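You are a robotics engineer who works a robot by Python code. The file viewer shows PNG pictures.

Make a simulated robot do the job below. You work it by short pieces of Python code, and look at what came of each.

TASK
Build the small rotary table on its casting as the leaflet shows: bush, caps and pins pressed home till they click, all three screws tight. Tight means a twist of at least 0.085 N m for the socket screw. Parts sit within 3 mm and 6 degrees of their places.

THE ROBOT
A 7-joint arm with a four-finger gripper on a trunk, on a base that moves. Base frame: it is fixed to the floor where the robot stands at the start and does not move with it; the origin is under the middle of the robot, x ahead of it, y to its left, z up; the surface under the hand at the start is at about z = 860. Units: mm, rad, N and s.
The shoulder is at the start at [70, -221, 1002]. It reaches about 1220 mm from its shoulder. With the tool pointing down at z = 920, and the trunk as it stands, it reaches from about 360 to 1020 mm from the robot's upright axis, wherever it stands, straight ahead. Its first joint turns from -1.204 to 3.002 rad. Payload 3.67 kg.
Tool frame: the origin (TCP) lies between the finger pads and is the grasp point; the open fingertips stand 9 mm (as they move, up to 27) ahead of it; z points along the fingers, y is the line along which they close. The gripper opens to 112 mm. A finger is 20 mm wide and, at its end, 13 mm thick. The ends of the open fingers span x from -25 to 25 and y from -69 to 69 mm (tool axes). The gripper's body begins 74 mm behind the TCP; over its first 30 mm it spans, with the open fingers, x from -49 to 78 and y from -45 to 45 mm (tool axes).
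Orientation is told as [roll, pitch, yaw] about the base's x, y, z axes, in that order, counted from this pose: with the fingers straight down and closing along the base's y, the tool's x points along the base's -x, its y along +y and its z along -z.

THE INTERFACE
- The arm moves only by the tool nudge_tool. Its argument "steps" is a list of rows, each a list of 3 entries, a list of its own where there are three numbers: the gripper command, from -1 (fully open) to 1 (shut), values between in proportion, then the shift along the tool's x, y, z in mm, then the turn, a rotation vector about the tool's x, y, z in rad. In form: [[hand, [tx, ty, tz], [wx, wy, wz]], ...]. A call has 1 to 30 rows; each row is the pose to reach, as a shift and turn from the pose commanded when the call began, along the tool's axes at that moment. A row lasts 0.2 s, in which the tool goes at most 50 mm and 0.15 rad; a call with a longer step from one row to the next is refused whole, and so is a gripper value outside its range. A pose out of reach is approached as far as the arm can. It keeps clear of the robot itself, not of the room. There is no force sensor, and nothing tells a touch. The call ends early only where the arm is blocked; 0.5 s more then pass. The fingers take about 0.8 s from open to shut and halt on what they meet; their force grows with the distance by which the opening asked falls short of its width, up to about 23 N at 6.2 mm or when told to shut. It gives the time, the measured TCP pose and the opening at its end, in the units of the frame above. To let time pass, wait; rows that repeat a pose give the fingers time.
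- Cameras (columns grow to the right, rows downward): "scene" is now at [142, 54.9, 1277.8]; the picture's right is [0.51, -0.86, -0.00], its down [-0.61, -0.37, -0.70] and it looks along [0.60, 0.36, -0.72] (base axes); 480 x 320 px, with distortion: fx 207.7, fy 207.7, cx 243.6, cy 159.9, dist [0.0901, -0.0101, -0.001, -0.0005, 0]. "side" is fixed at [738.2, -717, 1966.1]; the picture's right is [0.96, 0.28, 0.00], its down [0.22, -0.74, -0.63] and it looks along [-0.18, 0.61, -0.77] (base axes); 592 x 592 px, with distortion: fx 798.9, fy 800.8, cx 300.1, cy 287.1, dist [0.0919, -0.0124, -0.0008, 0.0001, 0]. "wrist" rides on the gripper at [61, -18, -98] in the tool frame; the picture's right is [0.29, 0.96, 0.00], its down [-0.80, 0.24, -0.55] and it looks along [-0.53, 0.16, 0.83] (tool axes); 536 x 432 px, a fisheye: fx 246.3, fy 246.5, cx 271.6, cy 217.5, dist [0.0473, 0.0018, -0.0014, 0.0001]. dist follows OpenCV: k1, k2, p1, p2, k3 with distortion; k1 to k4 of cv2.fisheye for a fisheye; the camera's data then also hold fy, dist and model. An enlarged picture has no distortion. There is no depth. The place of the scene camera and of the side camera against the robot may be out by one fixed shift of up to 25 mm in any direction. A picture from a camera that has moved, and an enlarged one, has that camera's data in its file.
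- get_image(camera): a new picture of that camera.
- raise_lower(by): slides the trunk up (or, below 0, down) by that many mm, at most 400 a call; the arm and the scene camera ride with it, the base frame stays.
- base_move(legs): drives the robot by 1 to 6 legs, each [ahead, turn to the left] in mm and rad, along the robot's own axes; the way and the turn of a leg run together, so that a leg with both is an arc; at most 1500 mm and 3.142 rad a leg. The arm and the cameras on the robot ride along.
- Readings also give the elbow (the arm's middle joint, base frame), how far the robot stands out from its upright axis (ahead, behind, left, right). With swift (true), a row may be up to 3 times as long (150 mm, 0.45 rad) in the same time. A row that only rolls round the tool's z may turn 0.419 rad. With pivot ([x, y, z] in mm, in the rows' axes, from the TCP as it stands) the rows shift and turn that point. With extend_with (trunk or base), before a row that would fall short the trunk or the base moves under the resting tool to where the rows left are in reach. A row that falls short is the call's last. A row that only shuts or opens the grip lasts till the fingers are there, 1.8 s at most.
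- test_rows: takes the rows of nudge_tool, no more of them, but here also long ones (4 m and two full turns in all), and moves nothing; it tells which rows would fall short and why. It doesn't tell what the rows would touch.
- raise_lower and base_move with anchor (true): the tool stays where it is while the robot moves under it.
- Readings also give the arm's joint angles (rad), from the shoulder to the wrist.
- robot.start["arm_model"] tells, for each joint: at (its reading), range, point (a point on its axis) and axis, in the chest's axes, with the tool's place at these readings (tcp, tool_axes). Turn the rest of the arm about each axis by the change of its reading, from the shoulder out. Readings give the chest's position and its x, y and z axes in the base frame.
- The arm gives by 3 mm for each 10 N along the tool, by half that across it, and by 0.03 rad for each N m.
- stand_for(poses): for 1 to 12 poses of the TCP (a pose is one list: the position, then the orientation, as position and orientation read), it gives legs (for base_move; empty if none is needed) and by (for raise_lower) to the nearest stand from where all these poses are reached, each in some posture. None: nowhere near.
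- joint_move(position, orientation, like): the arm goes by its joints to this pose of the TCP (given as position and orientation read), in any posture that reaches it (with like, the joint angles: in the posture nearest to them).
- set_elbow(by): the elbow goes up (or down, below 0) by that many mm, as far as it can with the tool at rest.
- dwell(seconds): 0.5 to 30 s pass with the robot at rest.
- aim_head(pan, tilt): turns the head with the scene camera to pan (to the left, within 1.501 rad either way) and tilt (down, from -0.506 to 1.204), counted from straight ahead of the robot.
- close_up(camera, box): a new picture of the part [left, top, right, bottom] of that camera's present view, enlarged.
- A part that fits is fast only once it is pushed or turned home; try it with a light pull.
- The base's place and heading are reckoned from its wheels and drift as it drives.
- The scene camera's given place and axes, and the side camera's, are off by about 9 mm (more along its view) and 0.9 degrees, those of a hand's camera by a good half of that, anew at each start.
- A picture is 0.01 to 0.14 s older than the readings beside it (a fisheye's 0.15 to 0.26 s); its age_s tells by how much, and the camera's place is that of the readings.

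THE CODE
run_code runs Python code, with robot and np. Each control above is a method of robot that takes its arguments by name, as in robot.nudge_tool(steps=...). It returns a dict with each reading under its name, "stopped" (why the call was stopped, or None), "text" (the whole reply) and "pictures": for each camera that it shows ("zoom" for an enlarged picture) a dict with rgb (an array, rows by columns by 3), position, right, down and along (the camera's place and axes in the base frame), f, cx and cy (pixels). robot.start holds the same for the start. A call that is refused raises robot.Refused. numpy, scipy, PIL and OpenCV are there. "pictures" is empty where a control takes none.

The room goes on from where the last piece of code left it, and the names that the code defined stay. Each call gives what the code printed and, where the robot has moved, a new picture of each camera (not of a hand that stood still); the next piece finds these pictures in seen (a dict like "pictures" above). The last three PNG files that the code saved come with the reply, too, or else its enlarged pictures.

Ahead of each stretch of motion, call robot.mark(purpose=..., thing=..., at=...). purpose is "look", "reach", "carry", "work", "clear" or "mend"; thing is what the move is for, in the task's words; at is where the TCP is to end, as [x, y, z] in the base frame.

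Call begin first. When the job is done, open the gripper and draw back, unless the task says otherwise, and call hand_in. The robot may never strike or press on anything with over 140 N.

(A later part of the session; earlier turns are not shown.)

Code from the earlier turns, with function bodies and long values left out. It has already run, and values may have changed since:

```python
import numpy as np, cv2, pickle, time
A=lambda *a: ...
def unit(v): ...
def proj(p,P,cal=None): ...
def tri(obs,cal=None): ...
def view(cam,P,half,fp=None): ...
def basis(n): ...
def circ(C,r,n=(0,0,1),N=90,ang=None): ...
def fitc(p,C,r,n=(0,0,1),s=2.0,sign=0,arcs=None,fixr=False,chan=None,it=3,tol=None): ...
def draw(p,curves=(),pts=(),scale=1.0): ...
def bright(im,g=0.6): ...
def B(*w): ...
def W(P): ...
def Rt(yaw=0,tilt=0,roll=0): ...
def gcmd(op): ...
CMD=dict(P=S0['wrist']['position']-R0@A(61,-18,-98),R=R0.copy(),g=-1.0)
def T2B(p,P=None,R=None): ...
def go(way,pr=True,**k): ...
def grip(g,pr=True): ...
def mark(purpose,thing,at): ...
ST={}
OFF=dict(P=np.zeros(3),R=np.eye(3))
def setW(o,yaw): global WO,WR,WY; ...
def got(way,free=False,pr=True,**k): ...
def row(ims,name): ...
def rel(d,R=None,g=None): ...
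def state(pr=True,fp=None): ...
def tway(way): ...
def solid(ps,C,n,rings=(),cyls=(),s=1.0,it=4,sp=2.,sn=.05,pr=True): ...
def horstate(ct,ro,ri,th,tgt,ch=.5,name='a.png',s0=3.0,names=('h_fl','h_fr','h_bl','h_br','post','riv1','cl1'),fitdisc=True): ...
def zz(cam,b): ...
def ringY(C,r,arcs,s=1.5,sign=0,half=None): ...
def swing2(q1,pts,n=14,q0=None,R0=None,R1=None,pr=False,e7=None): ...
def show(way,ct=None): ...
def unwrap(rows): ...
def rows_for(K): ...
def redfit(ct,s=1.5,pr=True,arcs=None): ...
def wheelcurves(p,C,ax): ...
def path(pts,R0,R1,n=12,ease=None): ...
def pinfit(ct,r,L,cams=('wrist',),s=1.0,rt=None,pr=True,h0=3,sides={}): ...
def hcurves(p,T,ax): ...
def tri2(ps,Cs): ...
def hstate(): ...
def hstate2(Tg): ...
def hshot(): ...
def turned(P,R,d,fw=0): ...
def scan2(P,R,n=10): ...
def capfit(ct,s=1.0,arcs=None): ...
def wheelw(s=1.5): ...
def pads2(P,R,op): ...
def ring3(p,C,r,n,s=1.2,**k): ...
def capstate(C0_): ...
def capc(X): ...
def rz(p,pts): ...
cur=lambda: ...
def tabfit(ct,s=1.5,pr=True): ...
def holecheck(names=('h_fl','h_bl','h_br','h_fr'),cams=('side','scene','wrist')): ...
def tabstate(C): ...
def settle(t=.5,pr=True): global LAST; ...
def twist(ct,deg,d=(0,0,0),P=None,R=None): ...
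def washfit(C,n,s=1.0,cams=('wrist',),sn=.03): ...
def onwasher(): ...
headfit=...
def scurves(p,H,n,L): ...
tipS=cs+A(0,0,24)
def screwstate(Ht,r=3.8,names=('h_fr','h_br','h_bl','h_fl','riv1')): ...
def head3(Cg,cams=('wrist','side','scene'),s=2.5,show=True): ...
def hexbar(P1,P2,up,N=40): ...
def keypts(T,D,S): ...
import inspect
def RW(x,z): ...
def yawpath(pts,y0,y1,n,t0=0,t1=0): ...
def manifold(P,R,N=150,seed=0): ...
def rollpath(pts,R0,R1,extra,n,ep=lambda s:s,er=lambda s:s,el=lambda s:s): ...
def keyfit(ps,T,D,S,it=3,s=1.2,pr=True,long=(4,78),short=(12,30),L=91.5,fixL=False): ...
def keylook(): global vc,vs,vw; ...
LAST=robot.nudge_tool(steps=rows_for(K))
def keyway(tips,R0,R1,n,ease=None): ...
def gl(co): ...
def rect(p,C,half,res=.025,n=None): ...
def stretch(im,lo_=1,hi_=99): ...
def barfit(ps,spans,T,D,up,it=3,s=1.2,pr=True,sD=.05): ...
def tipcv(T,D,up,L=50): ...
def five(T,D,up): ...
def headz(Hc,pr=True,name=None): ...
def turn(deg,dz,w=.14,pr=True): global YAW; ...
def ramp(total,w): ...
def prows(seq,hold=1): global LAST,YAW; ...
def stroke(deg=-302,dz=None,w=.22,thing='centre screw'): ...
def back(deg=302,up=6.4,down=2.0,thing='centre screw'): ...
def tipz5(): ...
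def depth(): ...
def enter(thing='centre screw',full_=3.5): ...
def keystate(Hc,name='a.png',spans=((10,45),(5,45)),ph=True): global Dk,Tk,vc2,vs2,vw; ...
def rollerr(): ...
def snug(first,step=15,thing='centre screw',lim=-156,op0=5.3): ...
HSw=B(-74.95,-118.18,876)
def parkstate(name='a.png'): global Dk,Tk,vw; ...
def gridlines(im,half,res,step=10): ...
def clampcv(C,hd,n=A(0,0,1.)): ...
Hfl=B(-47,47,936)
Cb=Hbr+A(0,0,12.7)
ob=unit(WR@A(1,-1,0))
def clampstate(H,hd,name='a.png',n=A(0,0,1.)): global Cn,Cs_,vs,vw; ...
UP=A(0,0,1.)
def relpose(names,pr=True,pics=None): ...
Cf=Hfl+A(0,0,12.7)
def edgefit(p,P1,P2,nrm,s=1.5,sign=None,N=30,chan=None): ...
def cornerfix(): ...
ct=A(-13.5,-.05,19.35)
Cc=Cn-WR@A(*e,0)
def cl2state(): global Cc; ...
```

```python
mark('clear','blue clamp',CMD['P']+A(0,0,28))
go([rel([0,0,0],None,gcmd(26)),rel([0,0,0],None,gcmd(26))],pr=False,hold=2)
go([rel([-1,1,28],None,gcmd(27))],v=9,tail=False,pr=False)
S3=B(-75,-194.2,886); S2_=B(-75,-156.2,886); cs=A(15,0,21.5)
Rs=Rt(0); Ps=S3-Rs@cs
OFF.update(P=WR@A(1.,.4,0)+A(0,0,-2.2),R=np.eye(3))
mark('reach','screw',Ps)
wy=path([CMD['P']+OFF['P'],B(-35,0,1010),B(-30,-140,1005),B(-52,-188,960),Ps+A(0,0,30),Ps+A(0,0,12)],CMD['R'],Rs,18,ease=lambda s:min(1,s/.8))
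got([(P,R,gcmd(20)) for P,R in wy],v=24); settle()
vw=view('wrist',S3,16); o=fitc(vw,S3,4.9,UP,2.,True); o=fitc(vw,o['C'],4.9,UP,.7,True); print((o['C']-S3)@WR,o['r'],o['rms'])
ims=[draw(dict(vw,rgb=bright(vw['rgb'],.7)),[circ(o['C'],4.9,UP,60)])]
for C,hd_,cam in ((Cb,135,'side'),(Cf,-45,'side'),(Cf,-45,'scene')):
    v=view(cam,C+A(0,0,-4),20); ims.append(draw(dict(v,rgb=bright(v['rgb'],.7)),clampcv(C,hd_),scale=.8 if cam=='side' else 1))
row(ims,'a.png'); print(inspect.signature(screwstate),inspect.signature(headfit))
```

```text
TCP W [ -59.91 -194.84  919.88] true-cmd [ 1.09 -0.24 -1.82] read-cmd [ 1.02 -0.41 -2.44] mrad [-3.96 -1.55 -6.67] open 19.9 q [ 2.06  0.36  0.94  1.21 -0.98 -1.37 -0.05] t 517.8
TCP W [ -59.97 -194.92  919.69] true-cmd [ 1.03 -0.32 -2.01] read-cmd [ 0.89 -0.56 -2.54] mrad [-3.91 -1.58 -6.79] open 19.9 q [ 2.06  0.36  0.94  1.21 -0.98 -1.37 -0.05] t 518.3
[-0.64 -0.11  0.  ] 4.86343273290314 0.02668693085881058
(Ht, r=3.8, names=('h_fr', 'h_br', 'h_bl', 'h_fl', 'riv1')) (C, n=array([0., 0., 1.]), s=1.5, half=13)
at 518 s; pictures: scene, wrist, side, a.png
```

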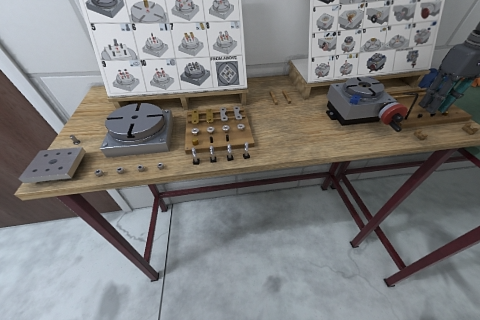

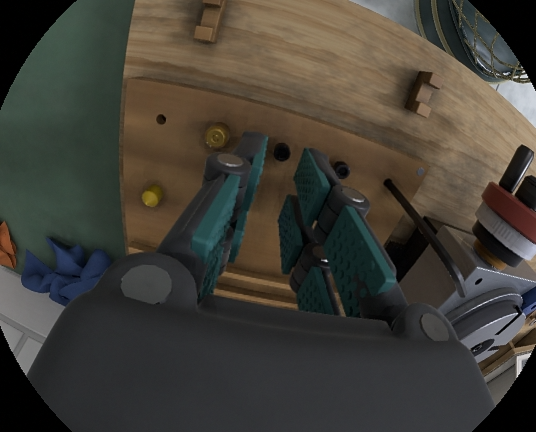

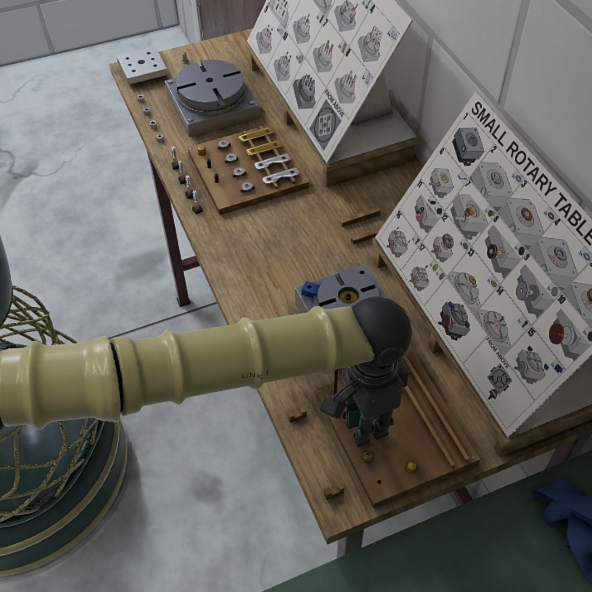

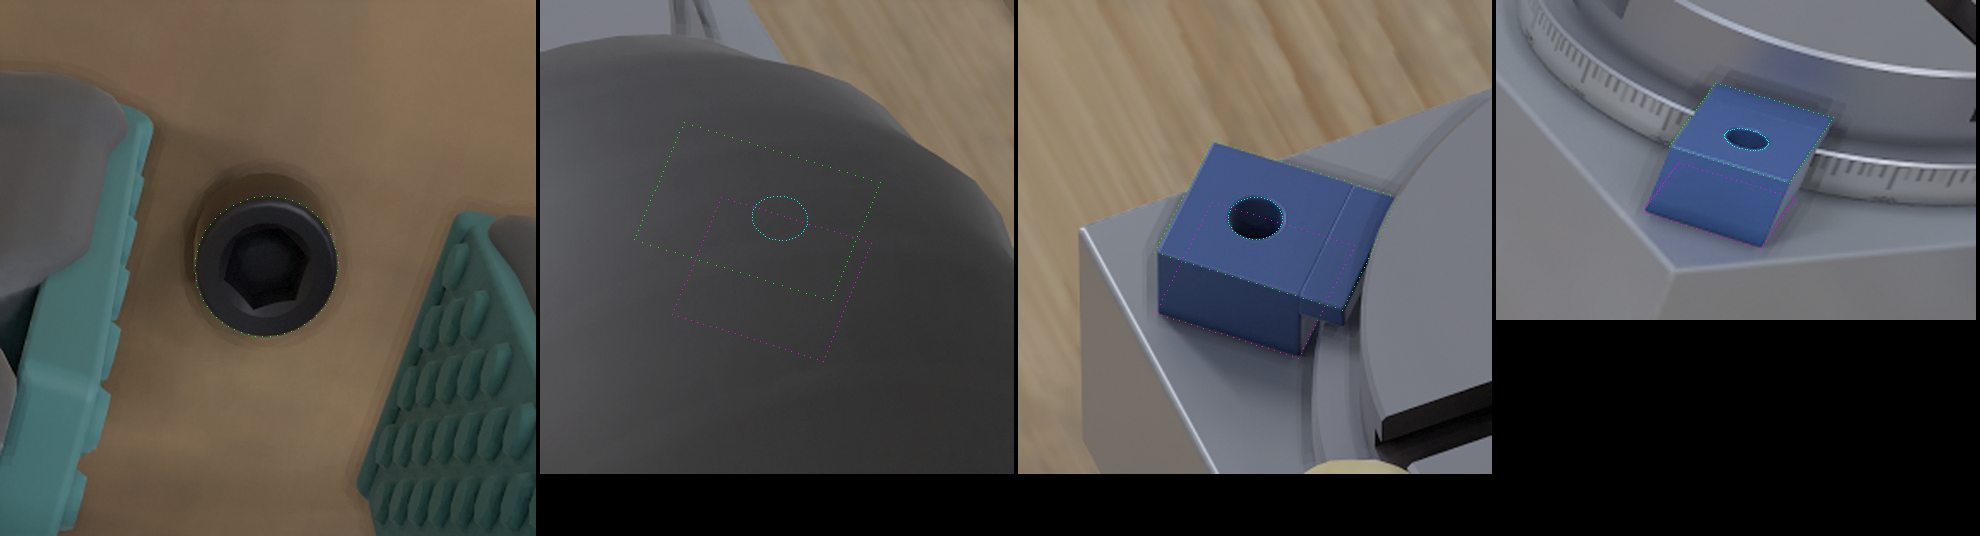

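```python
dd=o['C']-T2B(cs,ST['P'],ST['R']); dd[:2]*=.7; print(dd@WR)
go([(CMD['P']+dd*A(1,1,.4),CMD['R']),(CMD['P']+dd,CMD['R'])],v=4,tail=False,pr=False); grip(gcmd(2),pr=False); state()
if 8.5<LAST['opening']<11:
    Rb=Rt(-45); hb=Cb+A(0,0,24+4)
    c0=T2B(cs,CMD['P']+OFF['P'],CMD['R'])
    mark('carry','screw',Cb+A(0,0,10.5)-Rb@cs)
    go([rel([0,0,17])],v=5,tail=False,pr=False)
    cs_=[c0+A(0,0,17),c0+A(0,0,35),B(-30,-170,955),B(30,-100,988),hb+ob*6+A(0,0,12),hb]
    wy=[(P-R@cs,R) for P,R in path(cs_,CMD['R'],Rb,18,ease=lambda s:np.interp(s,[0,.08,.85,1],[0,0,1,1]))]
    got(wy,v=20); settle()
    Hn=T2B(cs,ST['P'],ST['R']); vw=view('wrist',Hn+A(0,0,-12),24); vs=view('side',Hn+A(0,0,-18),22); vc=view('scene',Hn+A(0,0,-12),22)
    row([bright(vw['rgb'],.6),bright(vs['rgb'],.6),bright(vc['rgb'],.7)],'a.png')
```

```text
[ -0.49   0.42 -12.16]
TCP W [ -61.19 -193.24  907.77] true-cmd [ 0.3   0.94 -1.76] read-cmd [-0.26  0.64 -1.58] mrad [-2.65  0.63  0.32] open 9.1 q [ 2.06  0.37  0.93  1.22 -0.98 -1.35 -0.06] t 520.1
TCP W [ 57.93 -58.31 997.3 ] true-cmd [ 1.32 -0.31 -3.1 ] read-cmd [ 0.71 -1.99 -3.04] mrad [-3.97 -0.26 -1.94] open 9.0 q [ 2.1   0.06  0.92  0.96 -0.79 -1.45  0.76] t 524.5
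TCP W [ 58.08 -58.42 997.19] true-cmd [ 1.47 -0.41 -3.21] read-cmd [ 1.   -2.11 -3.14] mrad [-3.76 -0.19 -1.83] open 9.0 q [ 2.1   0.06  0.92  0.96 -0.79 -1.45  0.76] t 525.0
at 525 s; pictures: scene, wrist, side, a.png
```

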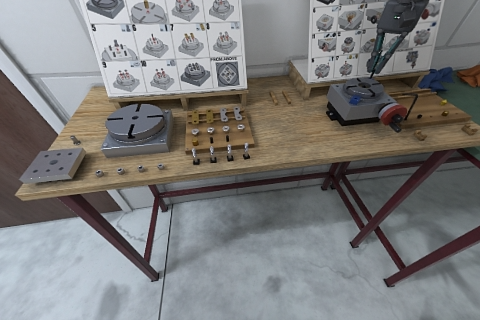

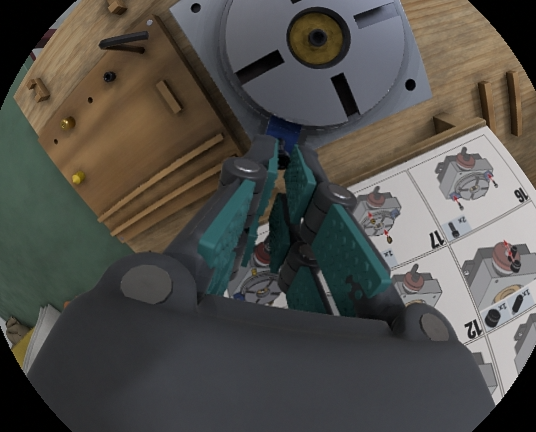

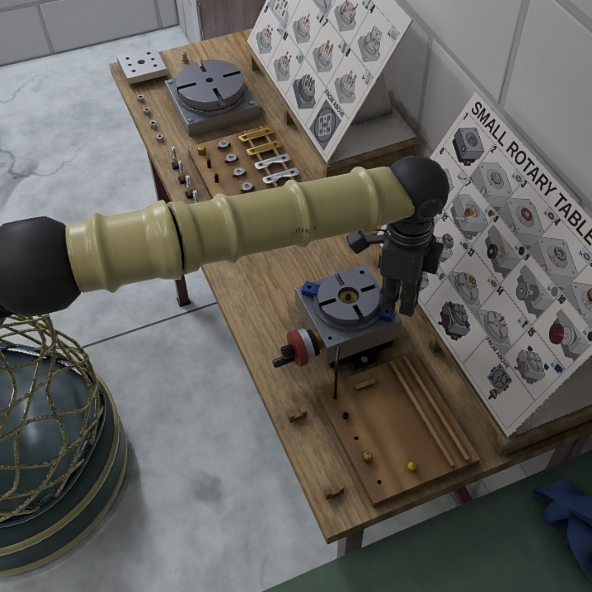

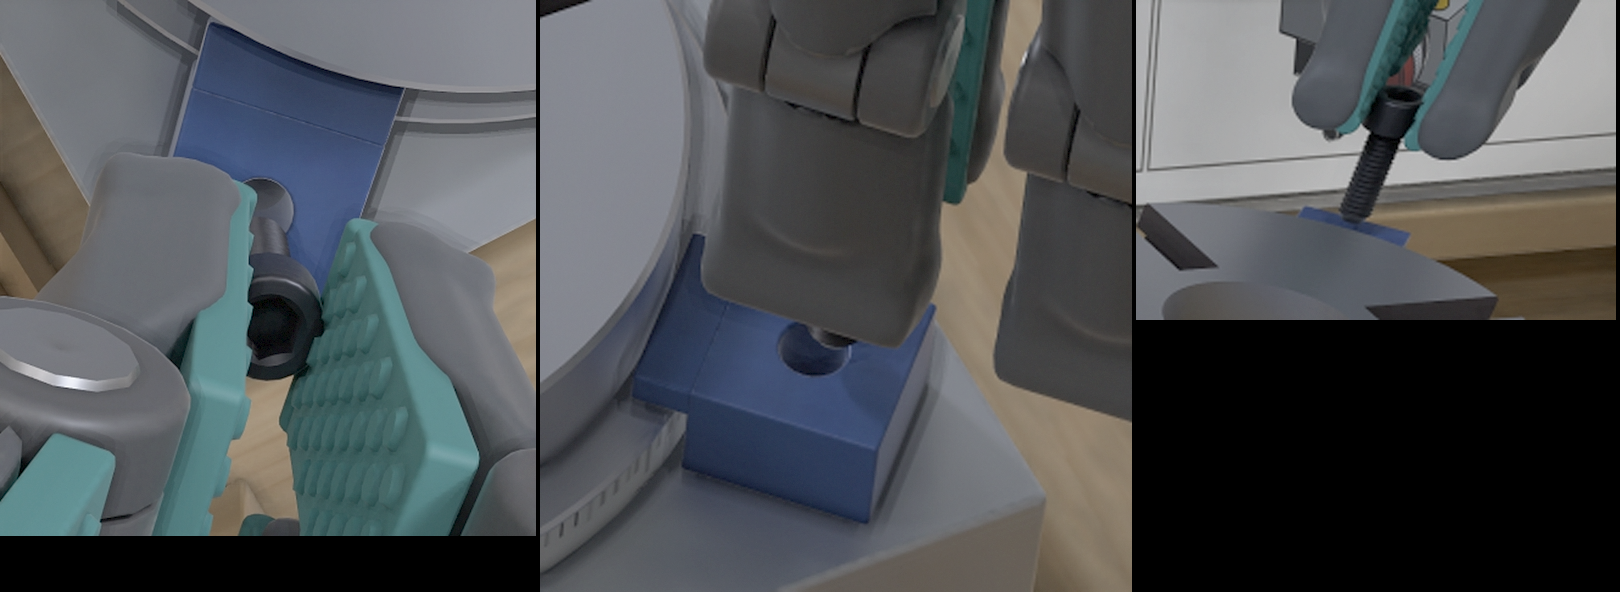

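```python
def screwcv(H,n):
    e1,e2=basis(n)
    return [circ(H,4.9,n,50),circ(H-6*n,5,n,50),circ(H-24*n,2.4,n,30),circ(H-23.3*n,3,n,40),circ(H-15*n,3,n,40)]
def sstate(Ct,H0=None,name='a.png',side=True):
    global Hs,ns,tipS
    Hs=T2B(cs,CMD['P']+OFF['P'],CMD['R']) if H0 is None else H0; ns=-CMD['R'][:,2]
    vs=view('side',Ct+A(0,0,3),13); vc=view('scene',Hs+A(0,0,-12),18); vw=view('wrist',Hs+A(0,0,-12),20)
    zt=W(Hs)[2]-24-948.7
    cy=[(0,max(-22.5,-24-zt+3.5),-7.5,2.95),(0,-5.5,-1,5.)]
    if side: cy.append((1,max(-23.3,-24-zt+1),-21.5,2.95,(-1,1)))
    Hs,ns,E=solid([vc,vs],Hs,ns,rings=[(0,4.9,0.,None)] if False else [],cyls=cy,s=1.5,sp=1.5,sn=.015)
    tipS=Hs-24*ns; oc=fitc(vs,Ct,3.55,UP,.8,True)
    print(' tip-hole',(tipS-Ct)@WR,'clamp hole seen at',(oc['C']-Ct)@WR,round(oc['rms'],3))
    cv=screwcv(Hs,ns)+[circ(Ct,3.5,UP,60)]
    row([draw(dict(vs,rgb=bright(vs['rgb'],.6)),cv),draw(dict(vc,rgb=bright(vc['rgb'],.7)),cv,scale=1.7),bright(vw['rgb'],.6)],name)
sstate(Cb,T2B(cs,ST['P'],ST['R']))
```

```text
solid W [ 62.08 -61.08 975.52] n [ 411.16 -404.08  817.11] inl 0.58
 tip-hole [ 5.21 -4.38  7.21] clamp hole seen at [-0.84  0.1   0.  ] 0.049
at 525 s; pictures: a.png
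```

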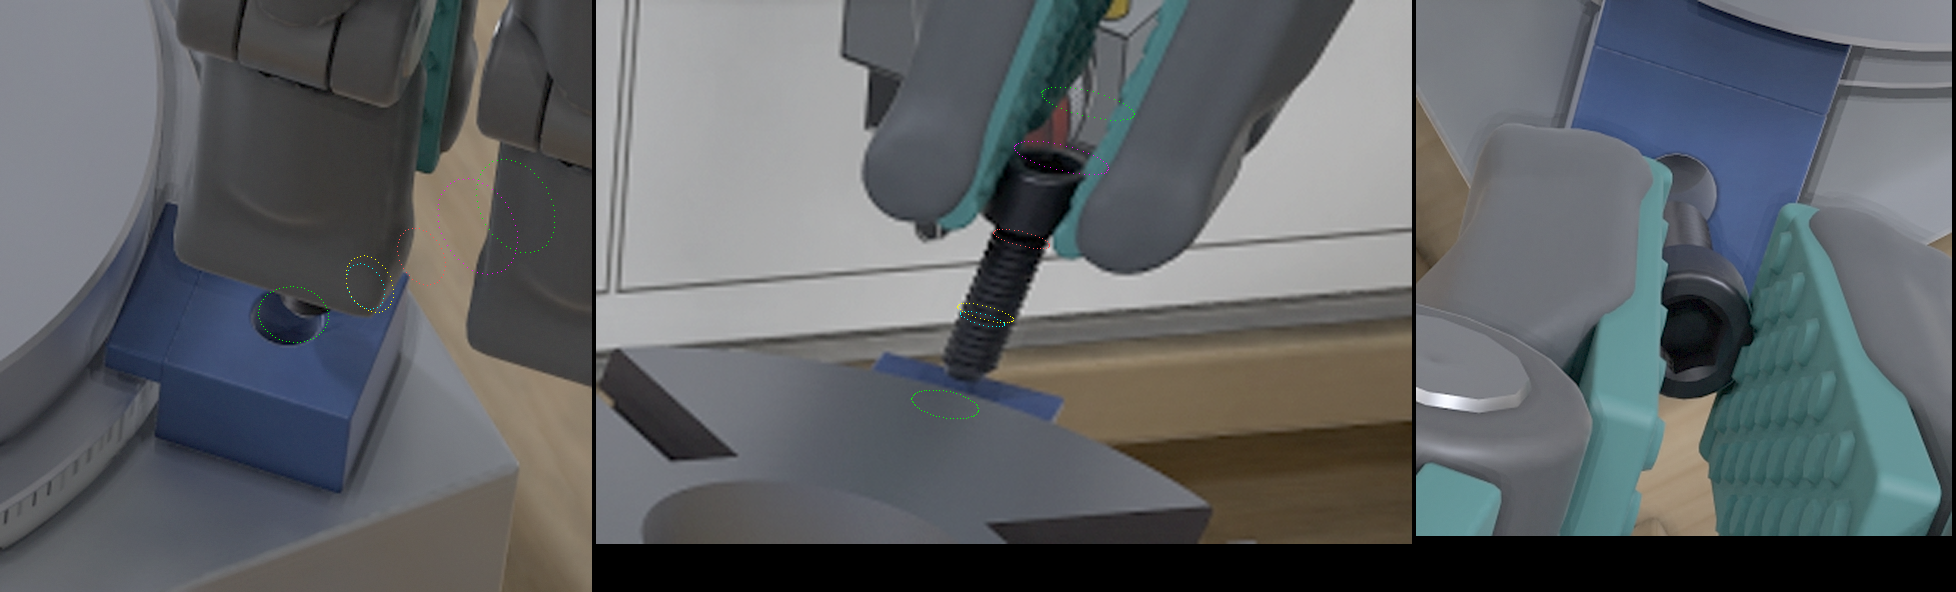

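```python
fx=relpose(['h_bl','h_fr','cs'])
vw=view('wrist',Cb+A(0,0,8),18)
def inv(fx,P):
    Q=P.copy()
    for k in range(4): Q=Q+(P-fx(Q))
    return Q
Cw=inv(fx,Cb); u=-ob; v_=np.cross(UP,u)
e1=edgefit(vw,Cw+v_*10+u*5,Cw+v_*10+u*13,v_,1.5); e2=edgefit(vw,Cw-v_*10+u*5,Cw-v_*10+u*13,v_,1.5)
oc=fitc(vw,Cw,3.55,UP,1.,True); print('edges',e1,e2,'hole',(fx(oc['C'])-Cb)@WR,oc['rms'],oc['r'])
vs=view('side',Cb+A(0,0,3),13); vc=view('scene',Cb+A(0,0,14),18)
Hs=fx(T2B(cs,ST['P'],ST['R'])); print('head by cs',(Hs-Cb)@WR)
cv=screwcv(Hs,UP)+clampcv(Cb,135)
cw=screwcv(inv(fx,Hs),UP)+clampcv(Cw,135)
row([draw(dict(vs,rgb=bright(vs['rgb'],.6)),cv),draw(dict(vc,rgb=bright(vc['rgb'],.7)),cv,scale=1.5),draw(dict(vw,rgb=bright(vw['rgb'],.5)),cw,scale=1.1)],'a.png')
```

```text
h_bl [-0.33 -0.03  0.  ] 4.17 0.012
   h_fr [-0.45  0.17  0.  ] 3.18 0.01
   cs [-0.4  0.1  0. ] 4.86 0.016
   corr [ 0.41 -0.16  0.03] [ 0.5  -0.11  1.44] res 0.2
edges 1.2200000000000024 0.740000000000002 hole [-1.18  0.05 -0.  ] 0.0319559874528351 3.1324593285609375
head by cs [ 0.95 -0.91 26.97]
at 525 s; pictures: a.png
```

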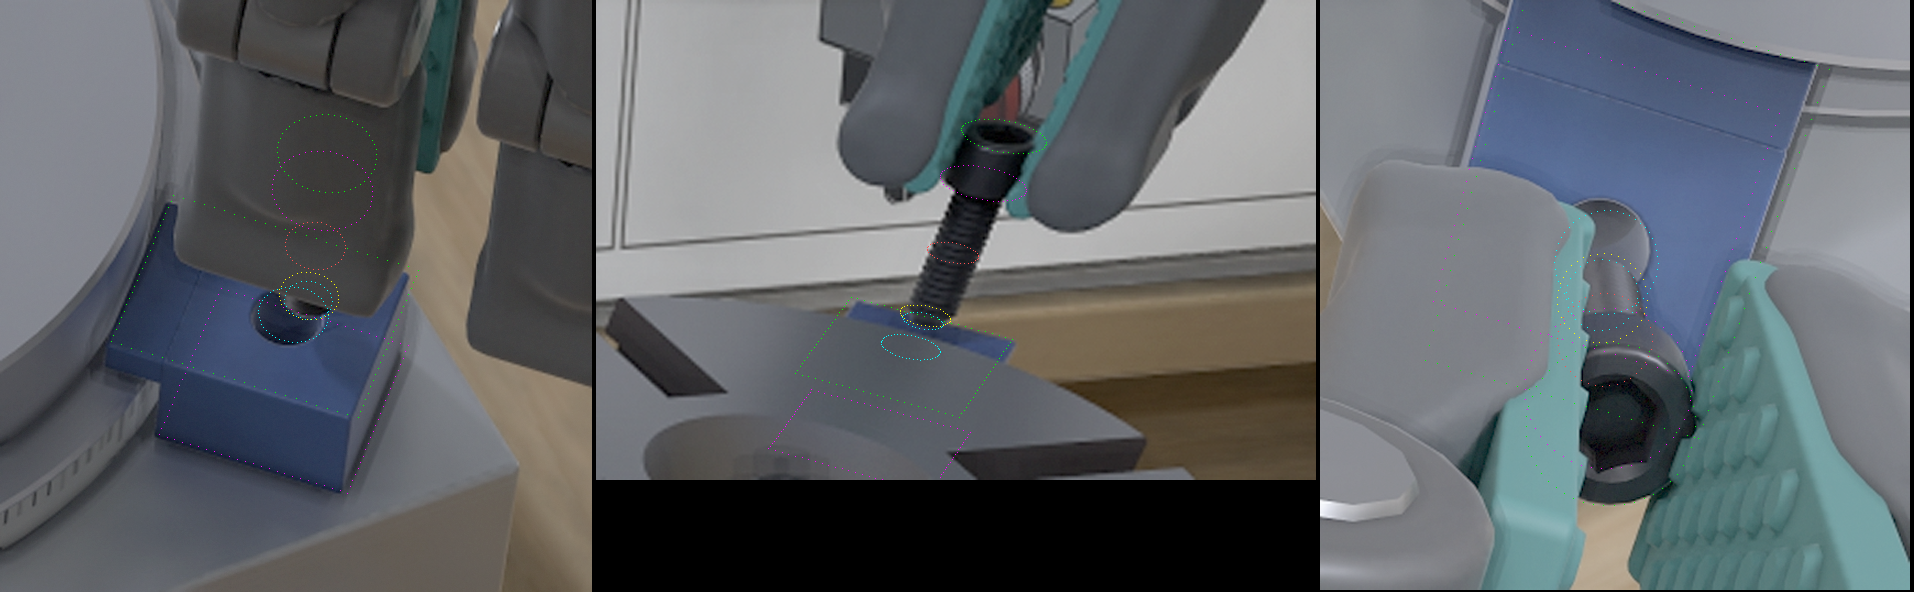

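```python
def sview(Ct,hd,names,name='a.png'):
    global Hs
    fx=relpose(names,pr=False); Hs=fx(T2B(cs,ST['P'],ST['R'])); print(' head by cs',(Hs-Ct)@WR,'read',LAST['position'])
    vw=view('wrist',Ct+A(0,0,8),18); vs=view('side',Ct+A(0,0,3),13); vc=view('scene',Ct+A(0,0,12),18)
    cv=screwcv(Hs,UP)+clampcv(Ct,hd); cw=screwcv(inv(fx,Hs),UP)+clampcv(inv(fx,Ct),hd)
    row([draw(dict(vs,rgb=bright(vs['rgb'],.6)),cv),draw(dict(vc,rgb=bright(vc['rgb'],.7)),cv,scale=1.5),draw(dict(vw,rgb=bright(vw['rgb'],.5)),cw,scale=1.1)],name)
go([rel([-.7,.45,-1]),rel([-.9,.6,-2.2])],v=.7); settle(); sview(Cb,135,['h_bl','h_fr','cs'])
```

```text
TCP W [ 56.24 -58.52 994.6 ] true-cmd [ 0.53 -1.11 -3.6 ] read-cmd [ 1.35 -0.56 -3.44] mrad [-4.11 -0.27 -3.98] open 9.0 q [ 2.1   0.06  0.92  0.97 -0.79 -1.45  0.77] t 526.3
TCP W [ 56.22 -58.39 994.6 ] true-cmd [ 0.51 -0.99 -3.6 ] read-cmd [ 1.4  -0.34 -3.44] mrad [-4.27 -0.16 -3.92] open 9.0 q [ 2.1   0.06  0.92  0.97 -0.79 -1.45  0.77] t 526.8
 head by cs [-0.77 -0.34 24.89] read [674.8, 53.8, 994.1]
at 527 s; pictures: scene, wrist, side, a.png
```

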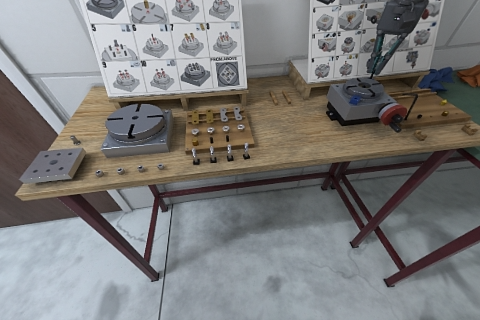

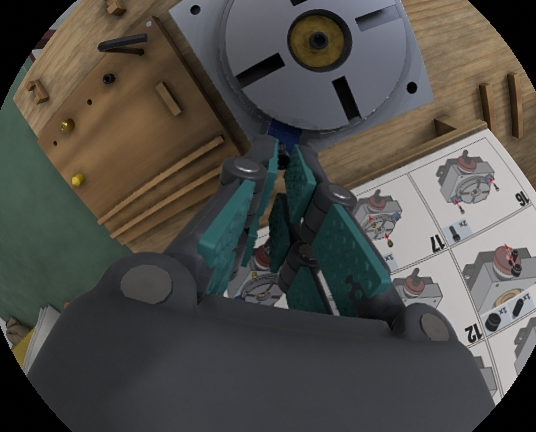

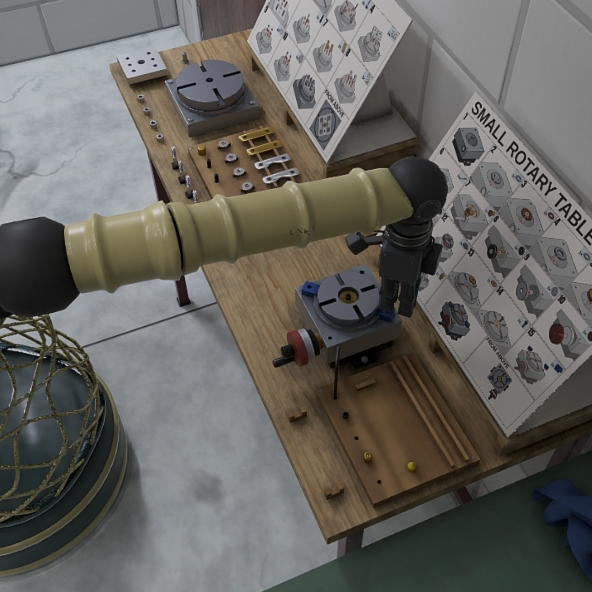

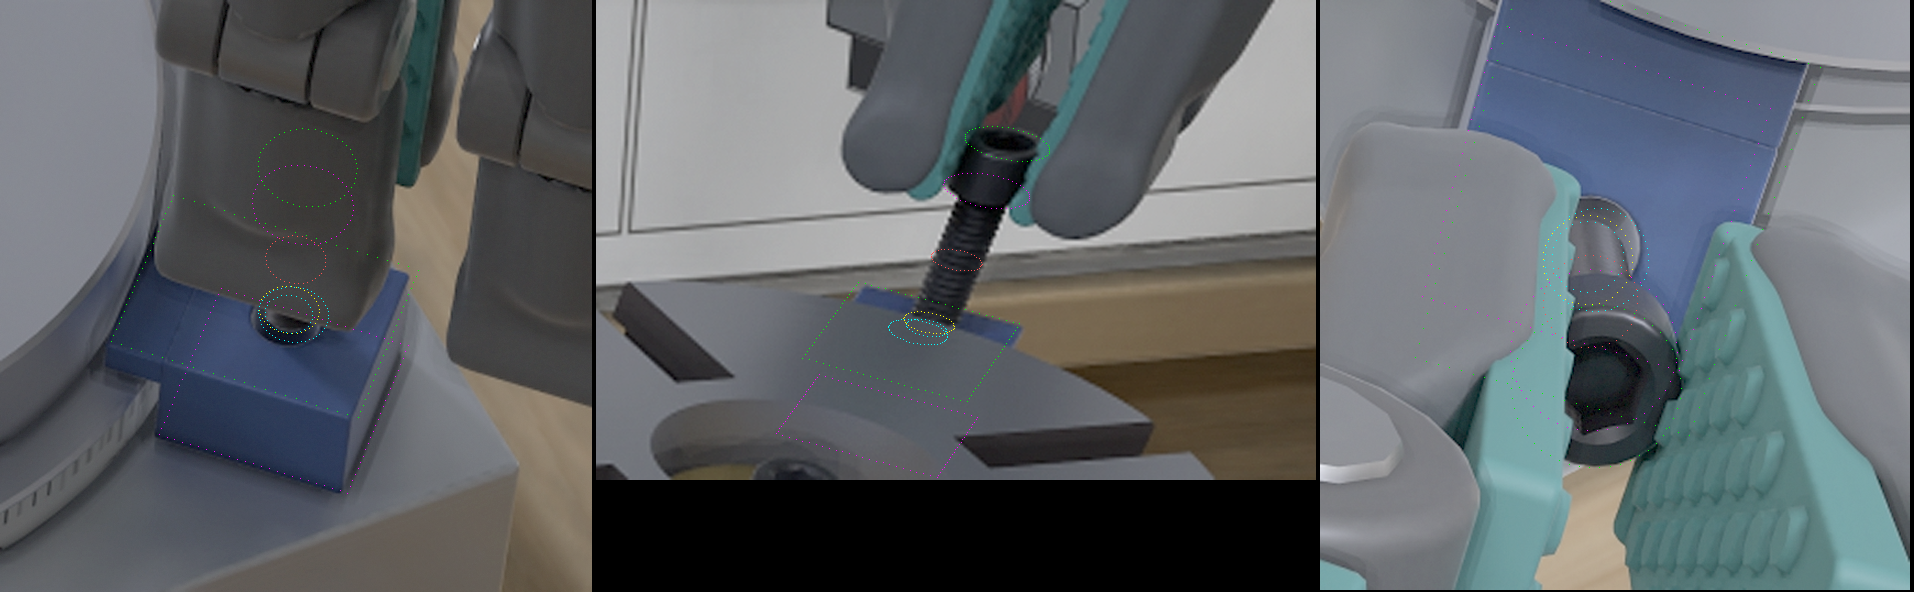

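```python
go([rel([0,0,-3]),rel([.45,.2,-9]),rel([.55,.3,-13])],v=2); settle(); sview(Cb,135,['h_bl','h_fr','cs'])
```

```text
TCP W [ 55.44 -56.8  982.46] true-cmd [-0.81  0.3  -2.74] read-cmd [ 1.07  0.09 -1.94] mrad [-2.09 -0.61 -3.3 ] open 9.0 q [ 2.1   0.06  0.91  0.98 -0.79 -1.43  0.77] t 528.8
TCP W [ 55.45 -56.81 982.52] true-cmd [-0.8   0.3  -2.68] read-cmd [ 1.07  0.09 -1.84] mrad [-3.88 -0.69 -2.81] open 9.0 q [ 2.1   0.06  0.91  0.98 -0.79 -1.43  0.77] t 529.3
 head by cs [-0.38  0.42 11.93] read [674.5, 54.5, 982.7]
at 529 s; pictures: scene, wrist, side, a.png
```

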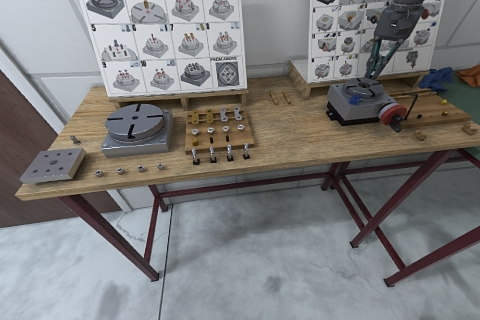

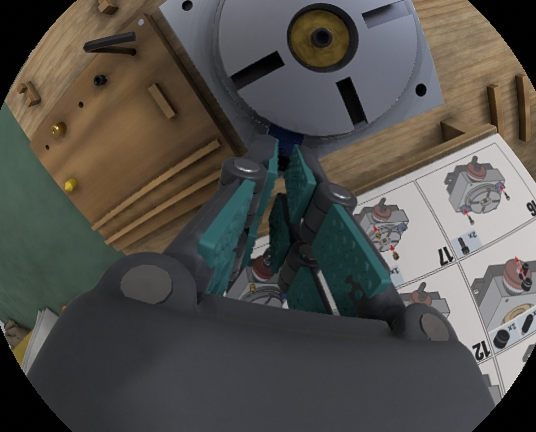

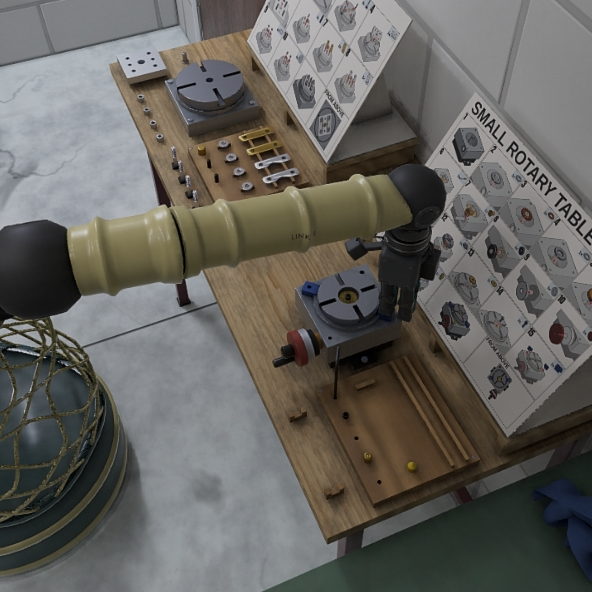

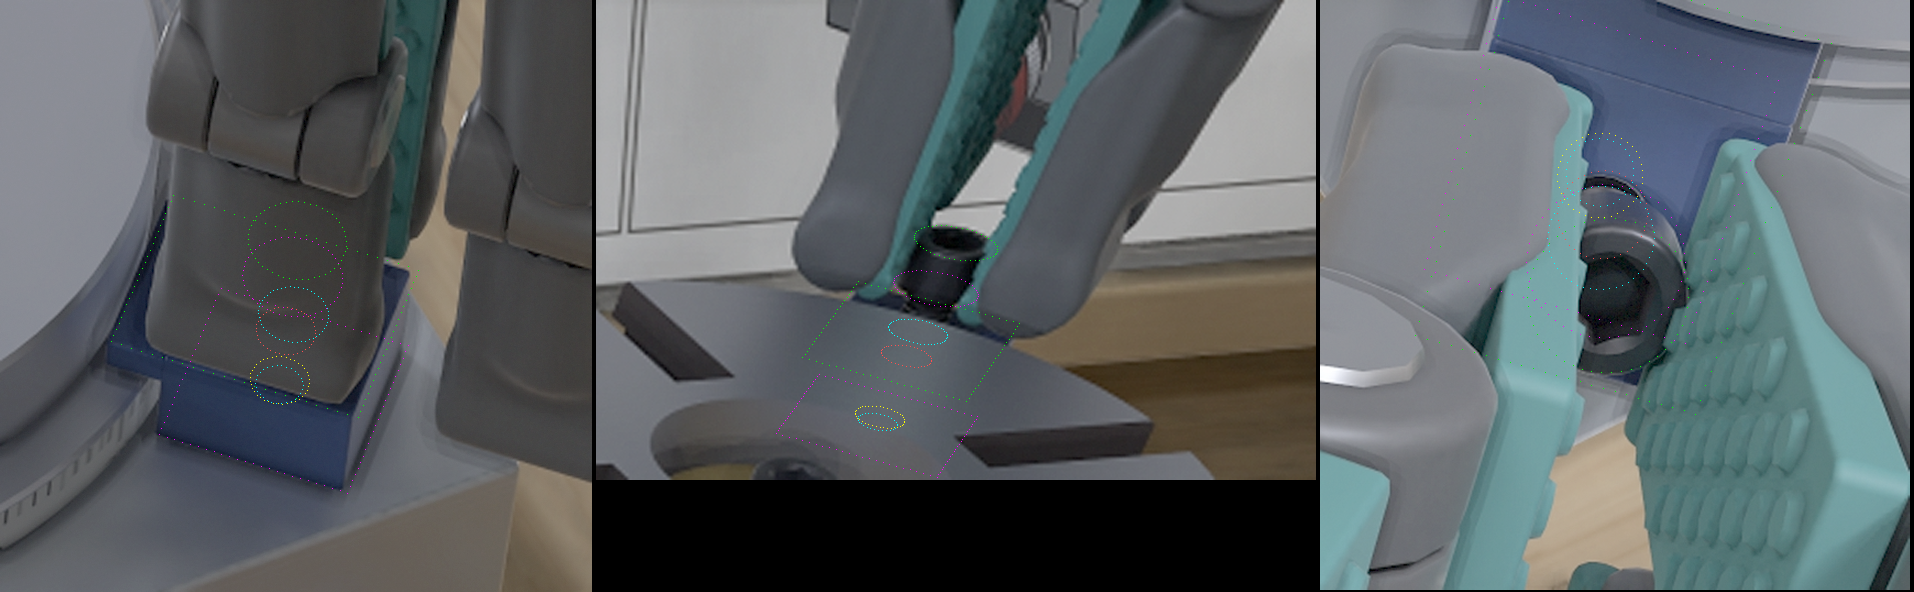

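```python
go([rel([.25,-.3,-.3]),rel([.25,-.3,-2.4])],v=.6); settle(); sview(Cb,135,['h_bl','h_fr','cs'])
```

```text
TCP W [ 56.49 -58.06 980.06] true-cmd [-0.01 -0.65 -2.74] read-cmd [ 1.25 -0.49 -2.74] mrad [-5.33 -2.38 -1.13] open 9.0 q [ 2.1   0.06  0.91  0.98 -0.79 -1.42  0.77] t 530.5
TCP W [ 56.54 -58.01 980.06] true-cmd [ 0.04 -0.61 -2.74] read-cmd [ 1.25 -0.49 -2.74] mrad [-5.59 -2.29 -1.25] open 9.0 q [ 2.1   0.06  0.91  0.98 -0.79 -1.43  0.77] t 531.0
 head by cs [-0.33  0.15 10.4 ] read [675.4, 54.1, 979.4]
at 531 s; pictures: scene, wrist, side, a.png
```

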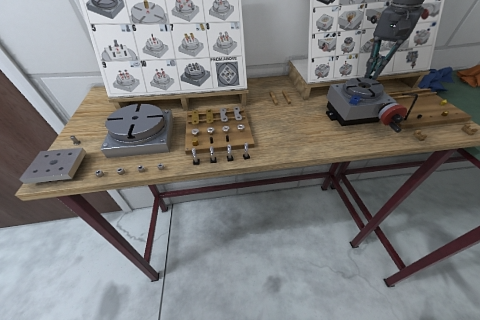

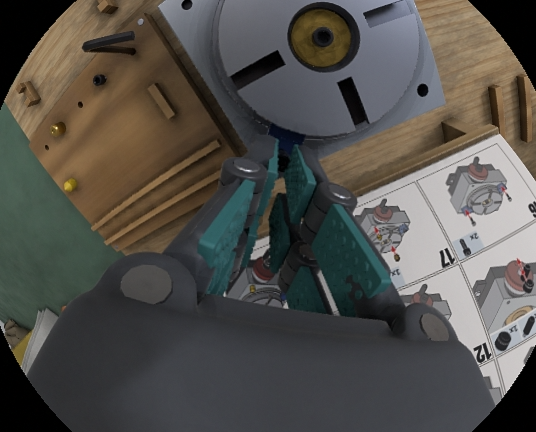

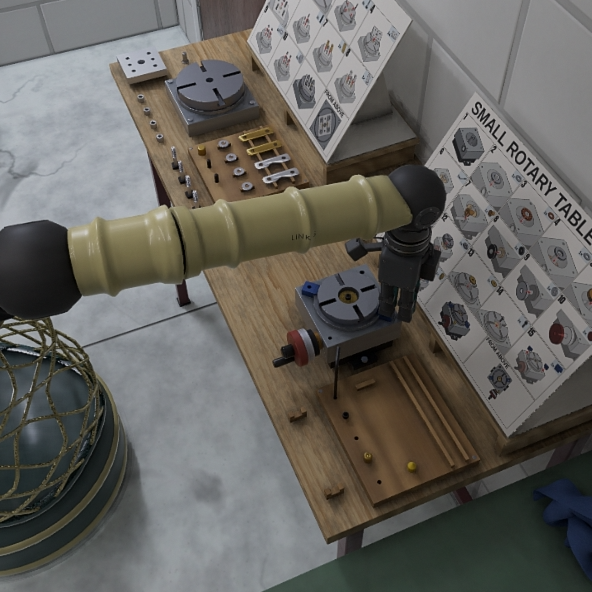

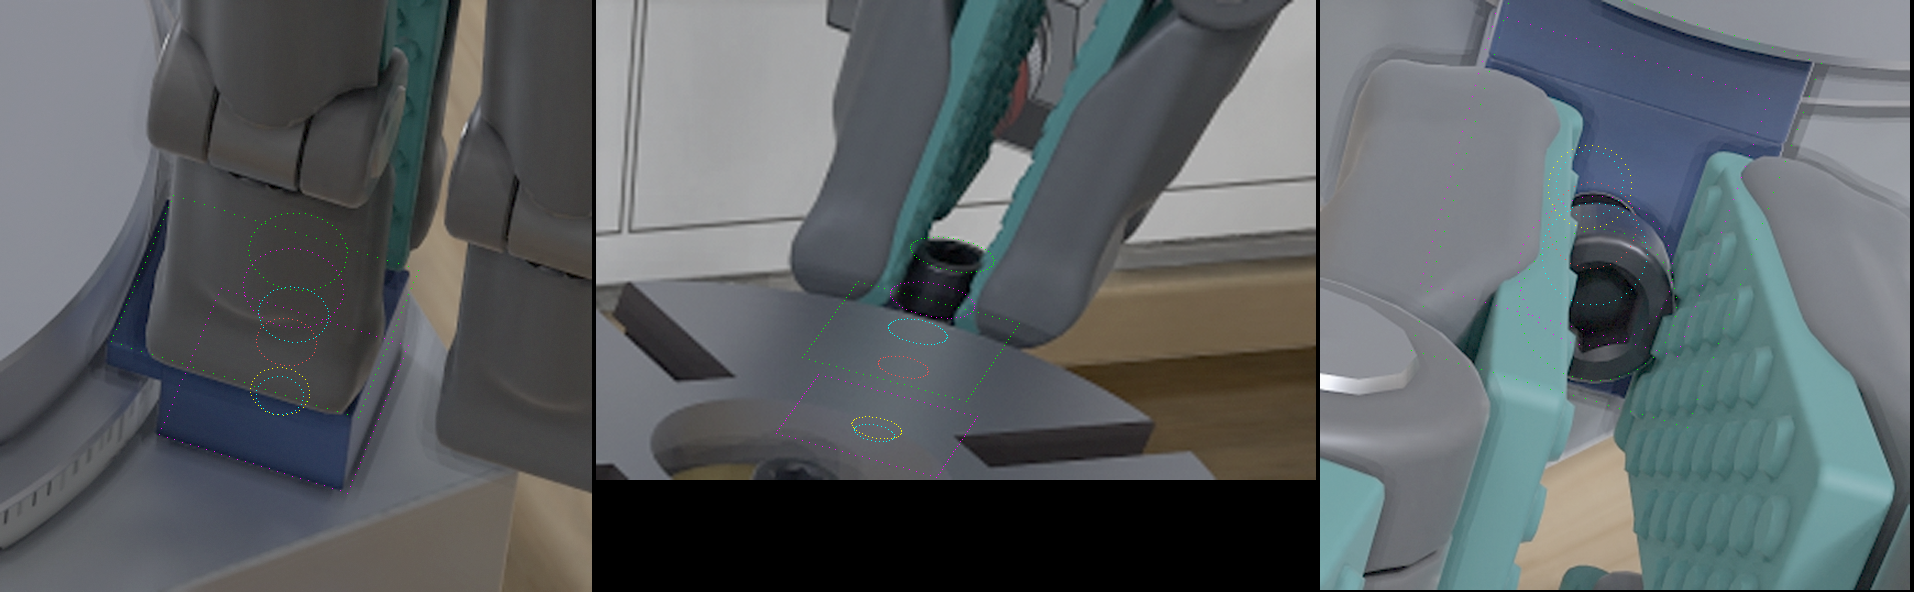

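```python
mark('clear','screw',CMD['P']+A(0,0,16))
go([rel([0,0,0],None,gcmd(18)),rel([0,0,0],None,gcmd(18))],pr=False,hold=2)
go([rel([0,0,16],None,gcmd(20))],v=6,pr=False); state()
Hb=Cb+A(0,0,10.1); o_=headfit(Hb)
vs=view('side',Hb+A(0,0,-6),16); vc=view('scene',Hb,14); vw=view('wrist',Hb+A(0,0,-5),18)
cv=screwcv(Hb,UP)[:2]+clampcv(Cb,135)
row([draw(dict(vs,rgb=bright(vs['rgb'],.6)),cv),draw(dict(vc,rgb=bright(vc['rgb'],.7)),cv,scale=1.5),bright(vw['rgb'],.6)],'a.png')
```

```text
TCP W [ 57.32 -56.54 996.87] true-cmd [ 0.81  0.87 -1.93] read-cmd [ 0.53  1.15 -1.54] mrad [-5.56 -0.67  0.83] open 19.5 q [ 2.11  0.05  0.91  0.97 -0.78 -1.45  0.76] t 533.9
  head W [ 47.23 -47.57 958.8 ] 4.78 83 tool [13.64 -0.65 38.01] scaled [11.63  0.1  44.28]
at 534 s; pictures: scene, wrist, side, a.png
```

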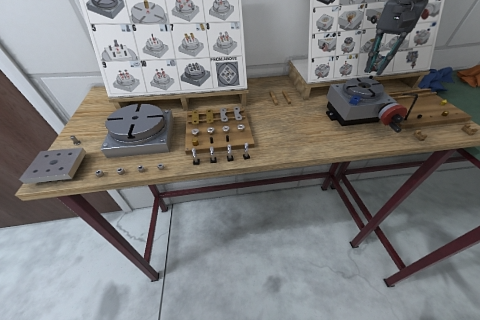

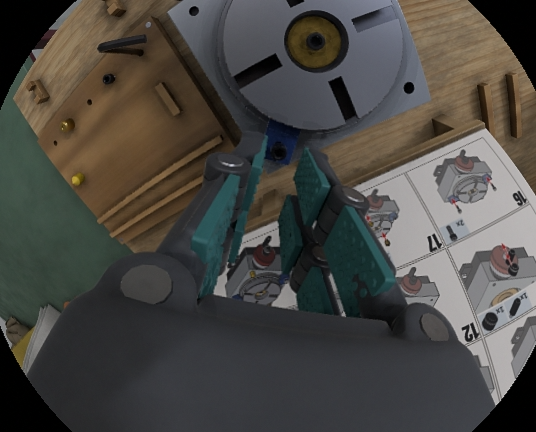

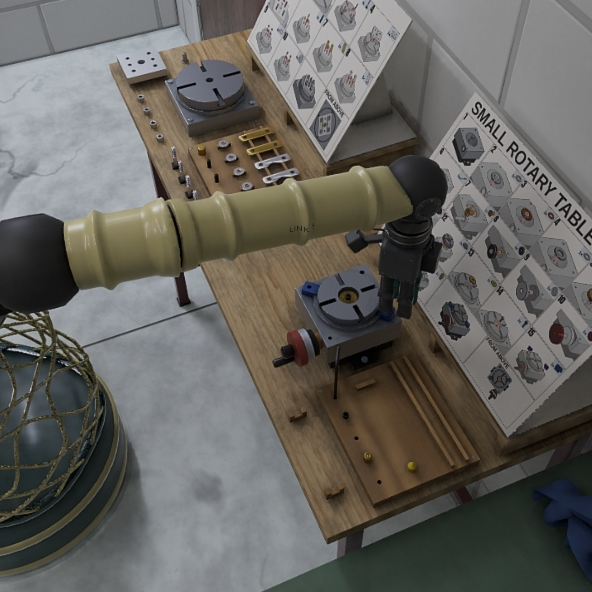

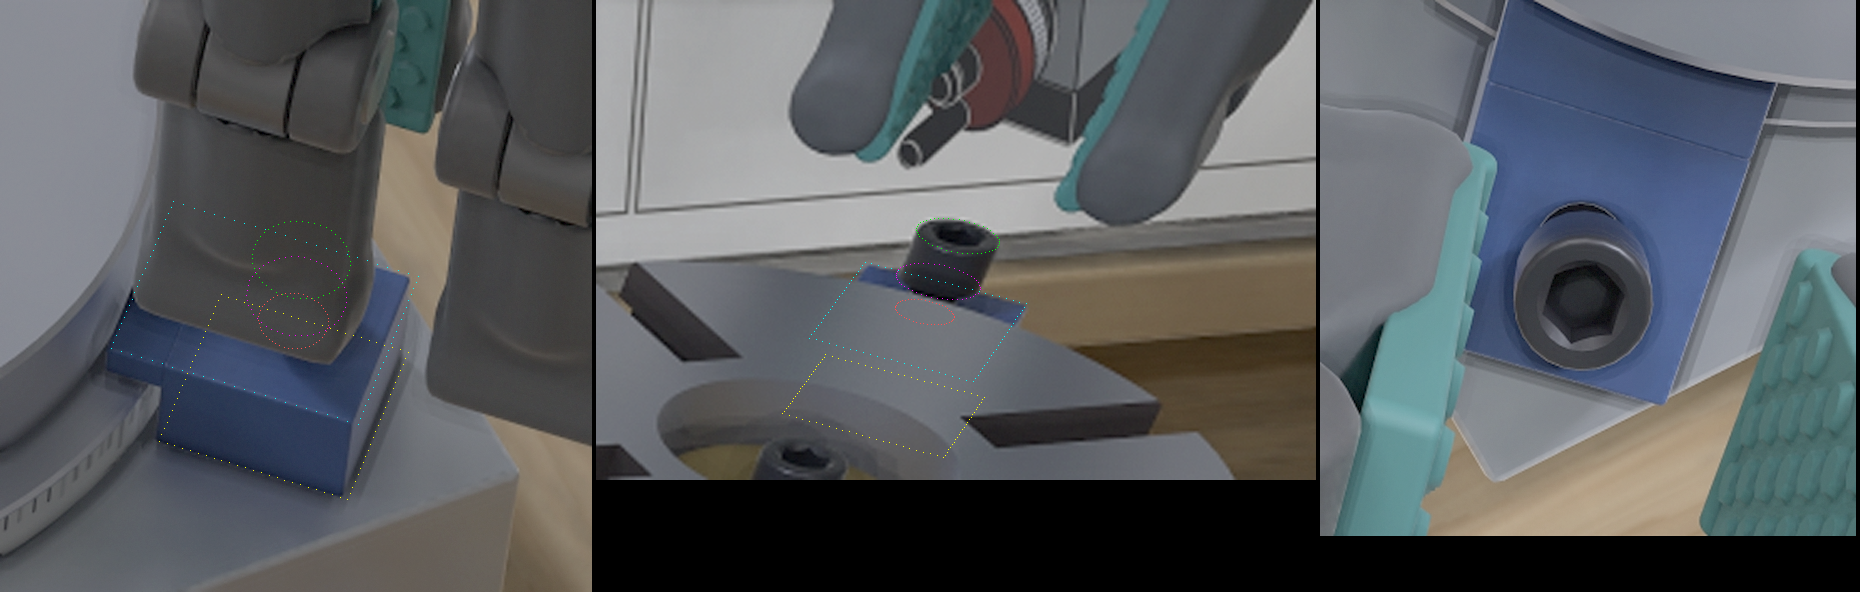

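```python
def hexang(p,H,show=None):
    "corner direction (deg, mod 60, W frame) of a socket, from the dark hexagon just under the top"
    g=cv2.GaussianBlur(p['rgb'].astype(np.float32).mean(2),(0,0),.7); an=np.radians(np.arange(0,360,2)); best=None
    Hh=H-A(0,0,.45)
    for ph in np.arange(0,60,1.):
        r=2.55/np.cos(((an-np.radians(ph))%np.radians(60))-np.radians(30)); dirs=np.cos(an)[:,None]*WR[:,0]+np.sin(an)[:,None]*WR[:,1]
        f=lambda k:cv2.remap(g,*(proj(p,Hh+dirs*(r+k)[:,None]).T.astype(np.float32)[:,None]),cv2.INTER_LINEAR)[0]
        sc=np.mean(abs(f(.1)-f(-.1)))
        if best is None or sc>best[0]: best=(sc,ph)
    ph=best[1]; V=[Hh+2.95*(np.cos(a)*WR[:,0]+np.sin(a)*WR[:,1]) for a in np.radians(ph+np.arange(7)*60)]
    if show is not None: show.append(draw(dict(p,rgb=bright(p['rgb'],.5)),[np.vstack([np.linspace(V[i],V[i+1],8) for i in range(6)])]))
    return ph
p=view('wrist',Hb,9); o=fitc(p,Hb+WR@A(.2,-.5,0),4.8,UP,.8,True); ims=[]; PHb=hexang(p,o['C'],ims); print(PHb)
a_=view('side',HSw+A(0,0,48),50); b_=view('scene',HSw+A(0,0,55),55)
Tq,Dq,Sq=keyfit([a_,b_],HSw-A(0,0,14),unit(UP+WR@A(.03,.05,0)),WR@A(.5,.87,0),s=2.5,it=4,long=(30,78))
cv=keypts(Tq,Dq,Sq); row(ims+[draw(a_,cv),draw(b_,cv,scale=1.6)],'a.png')
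```

```text
5.0
tip [ -75.67 -119.03  861.67] D [ 6.23 11.   99.2 ] S [49.12 87.23 -6.87] inl 0.82
at 534 s; pictures: a.png
```

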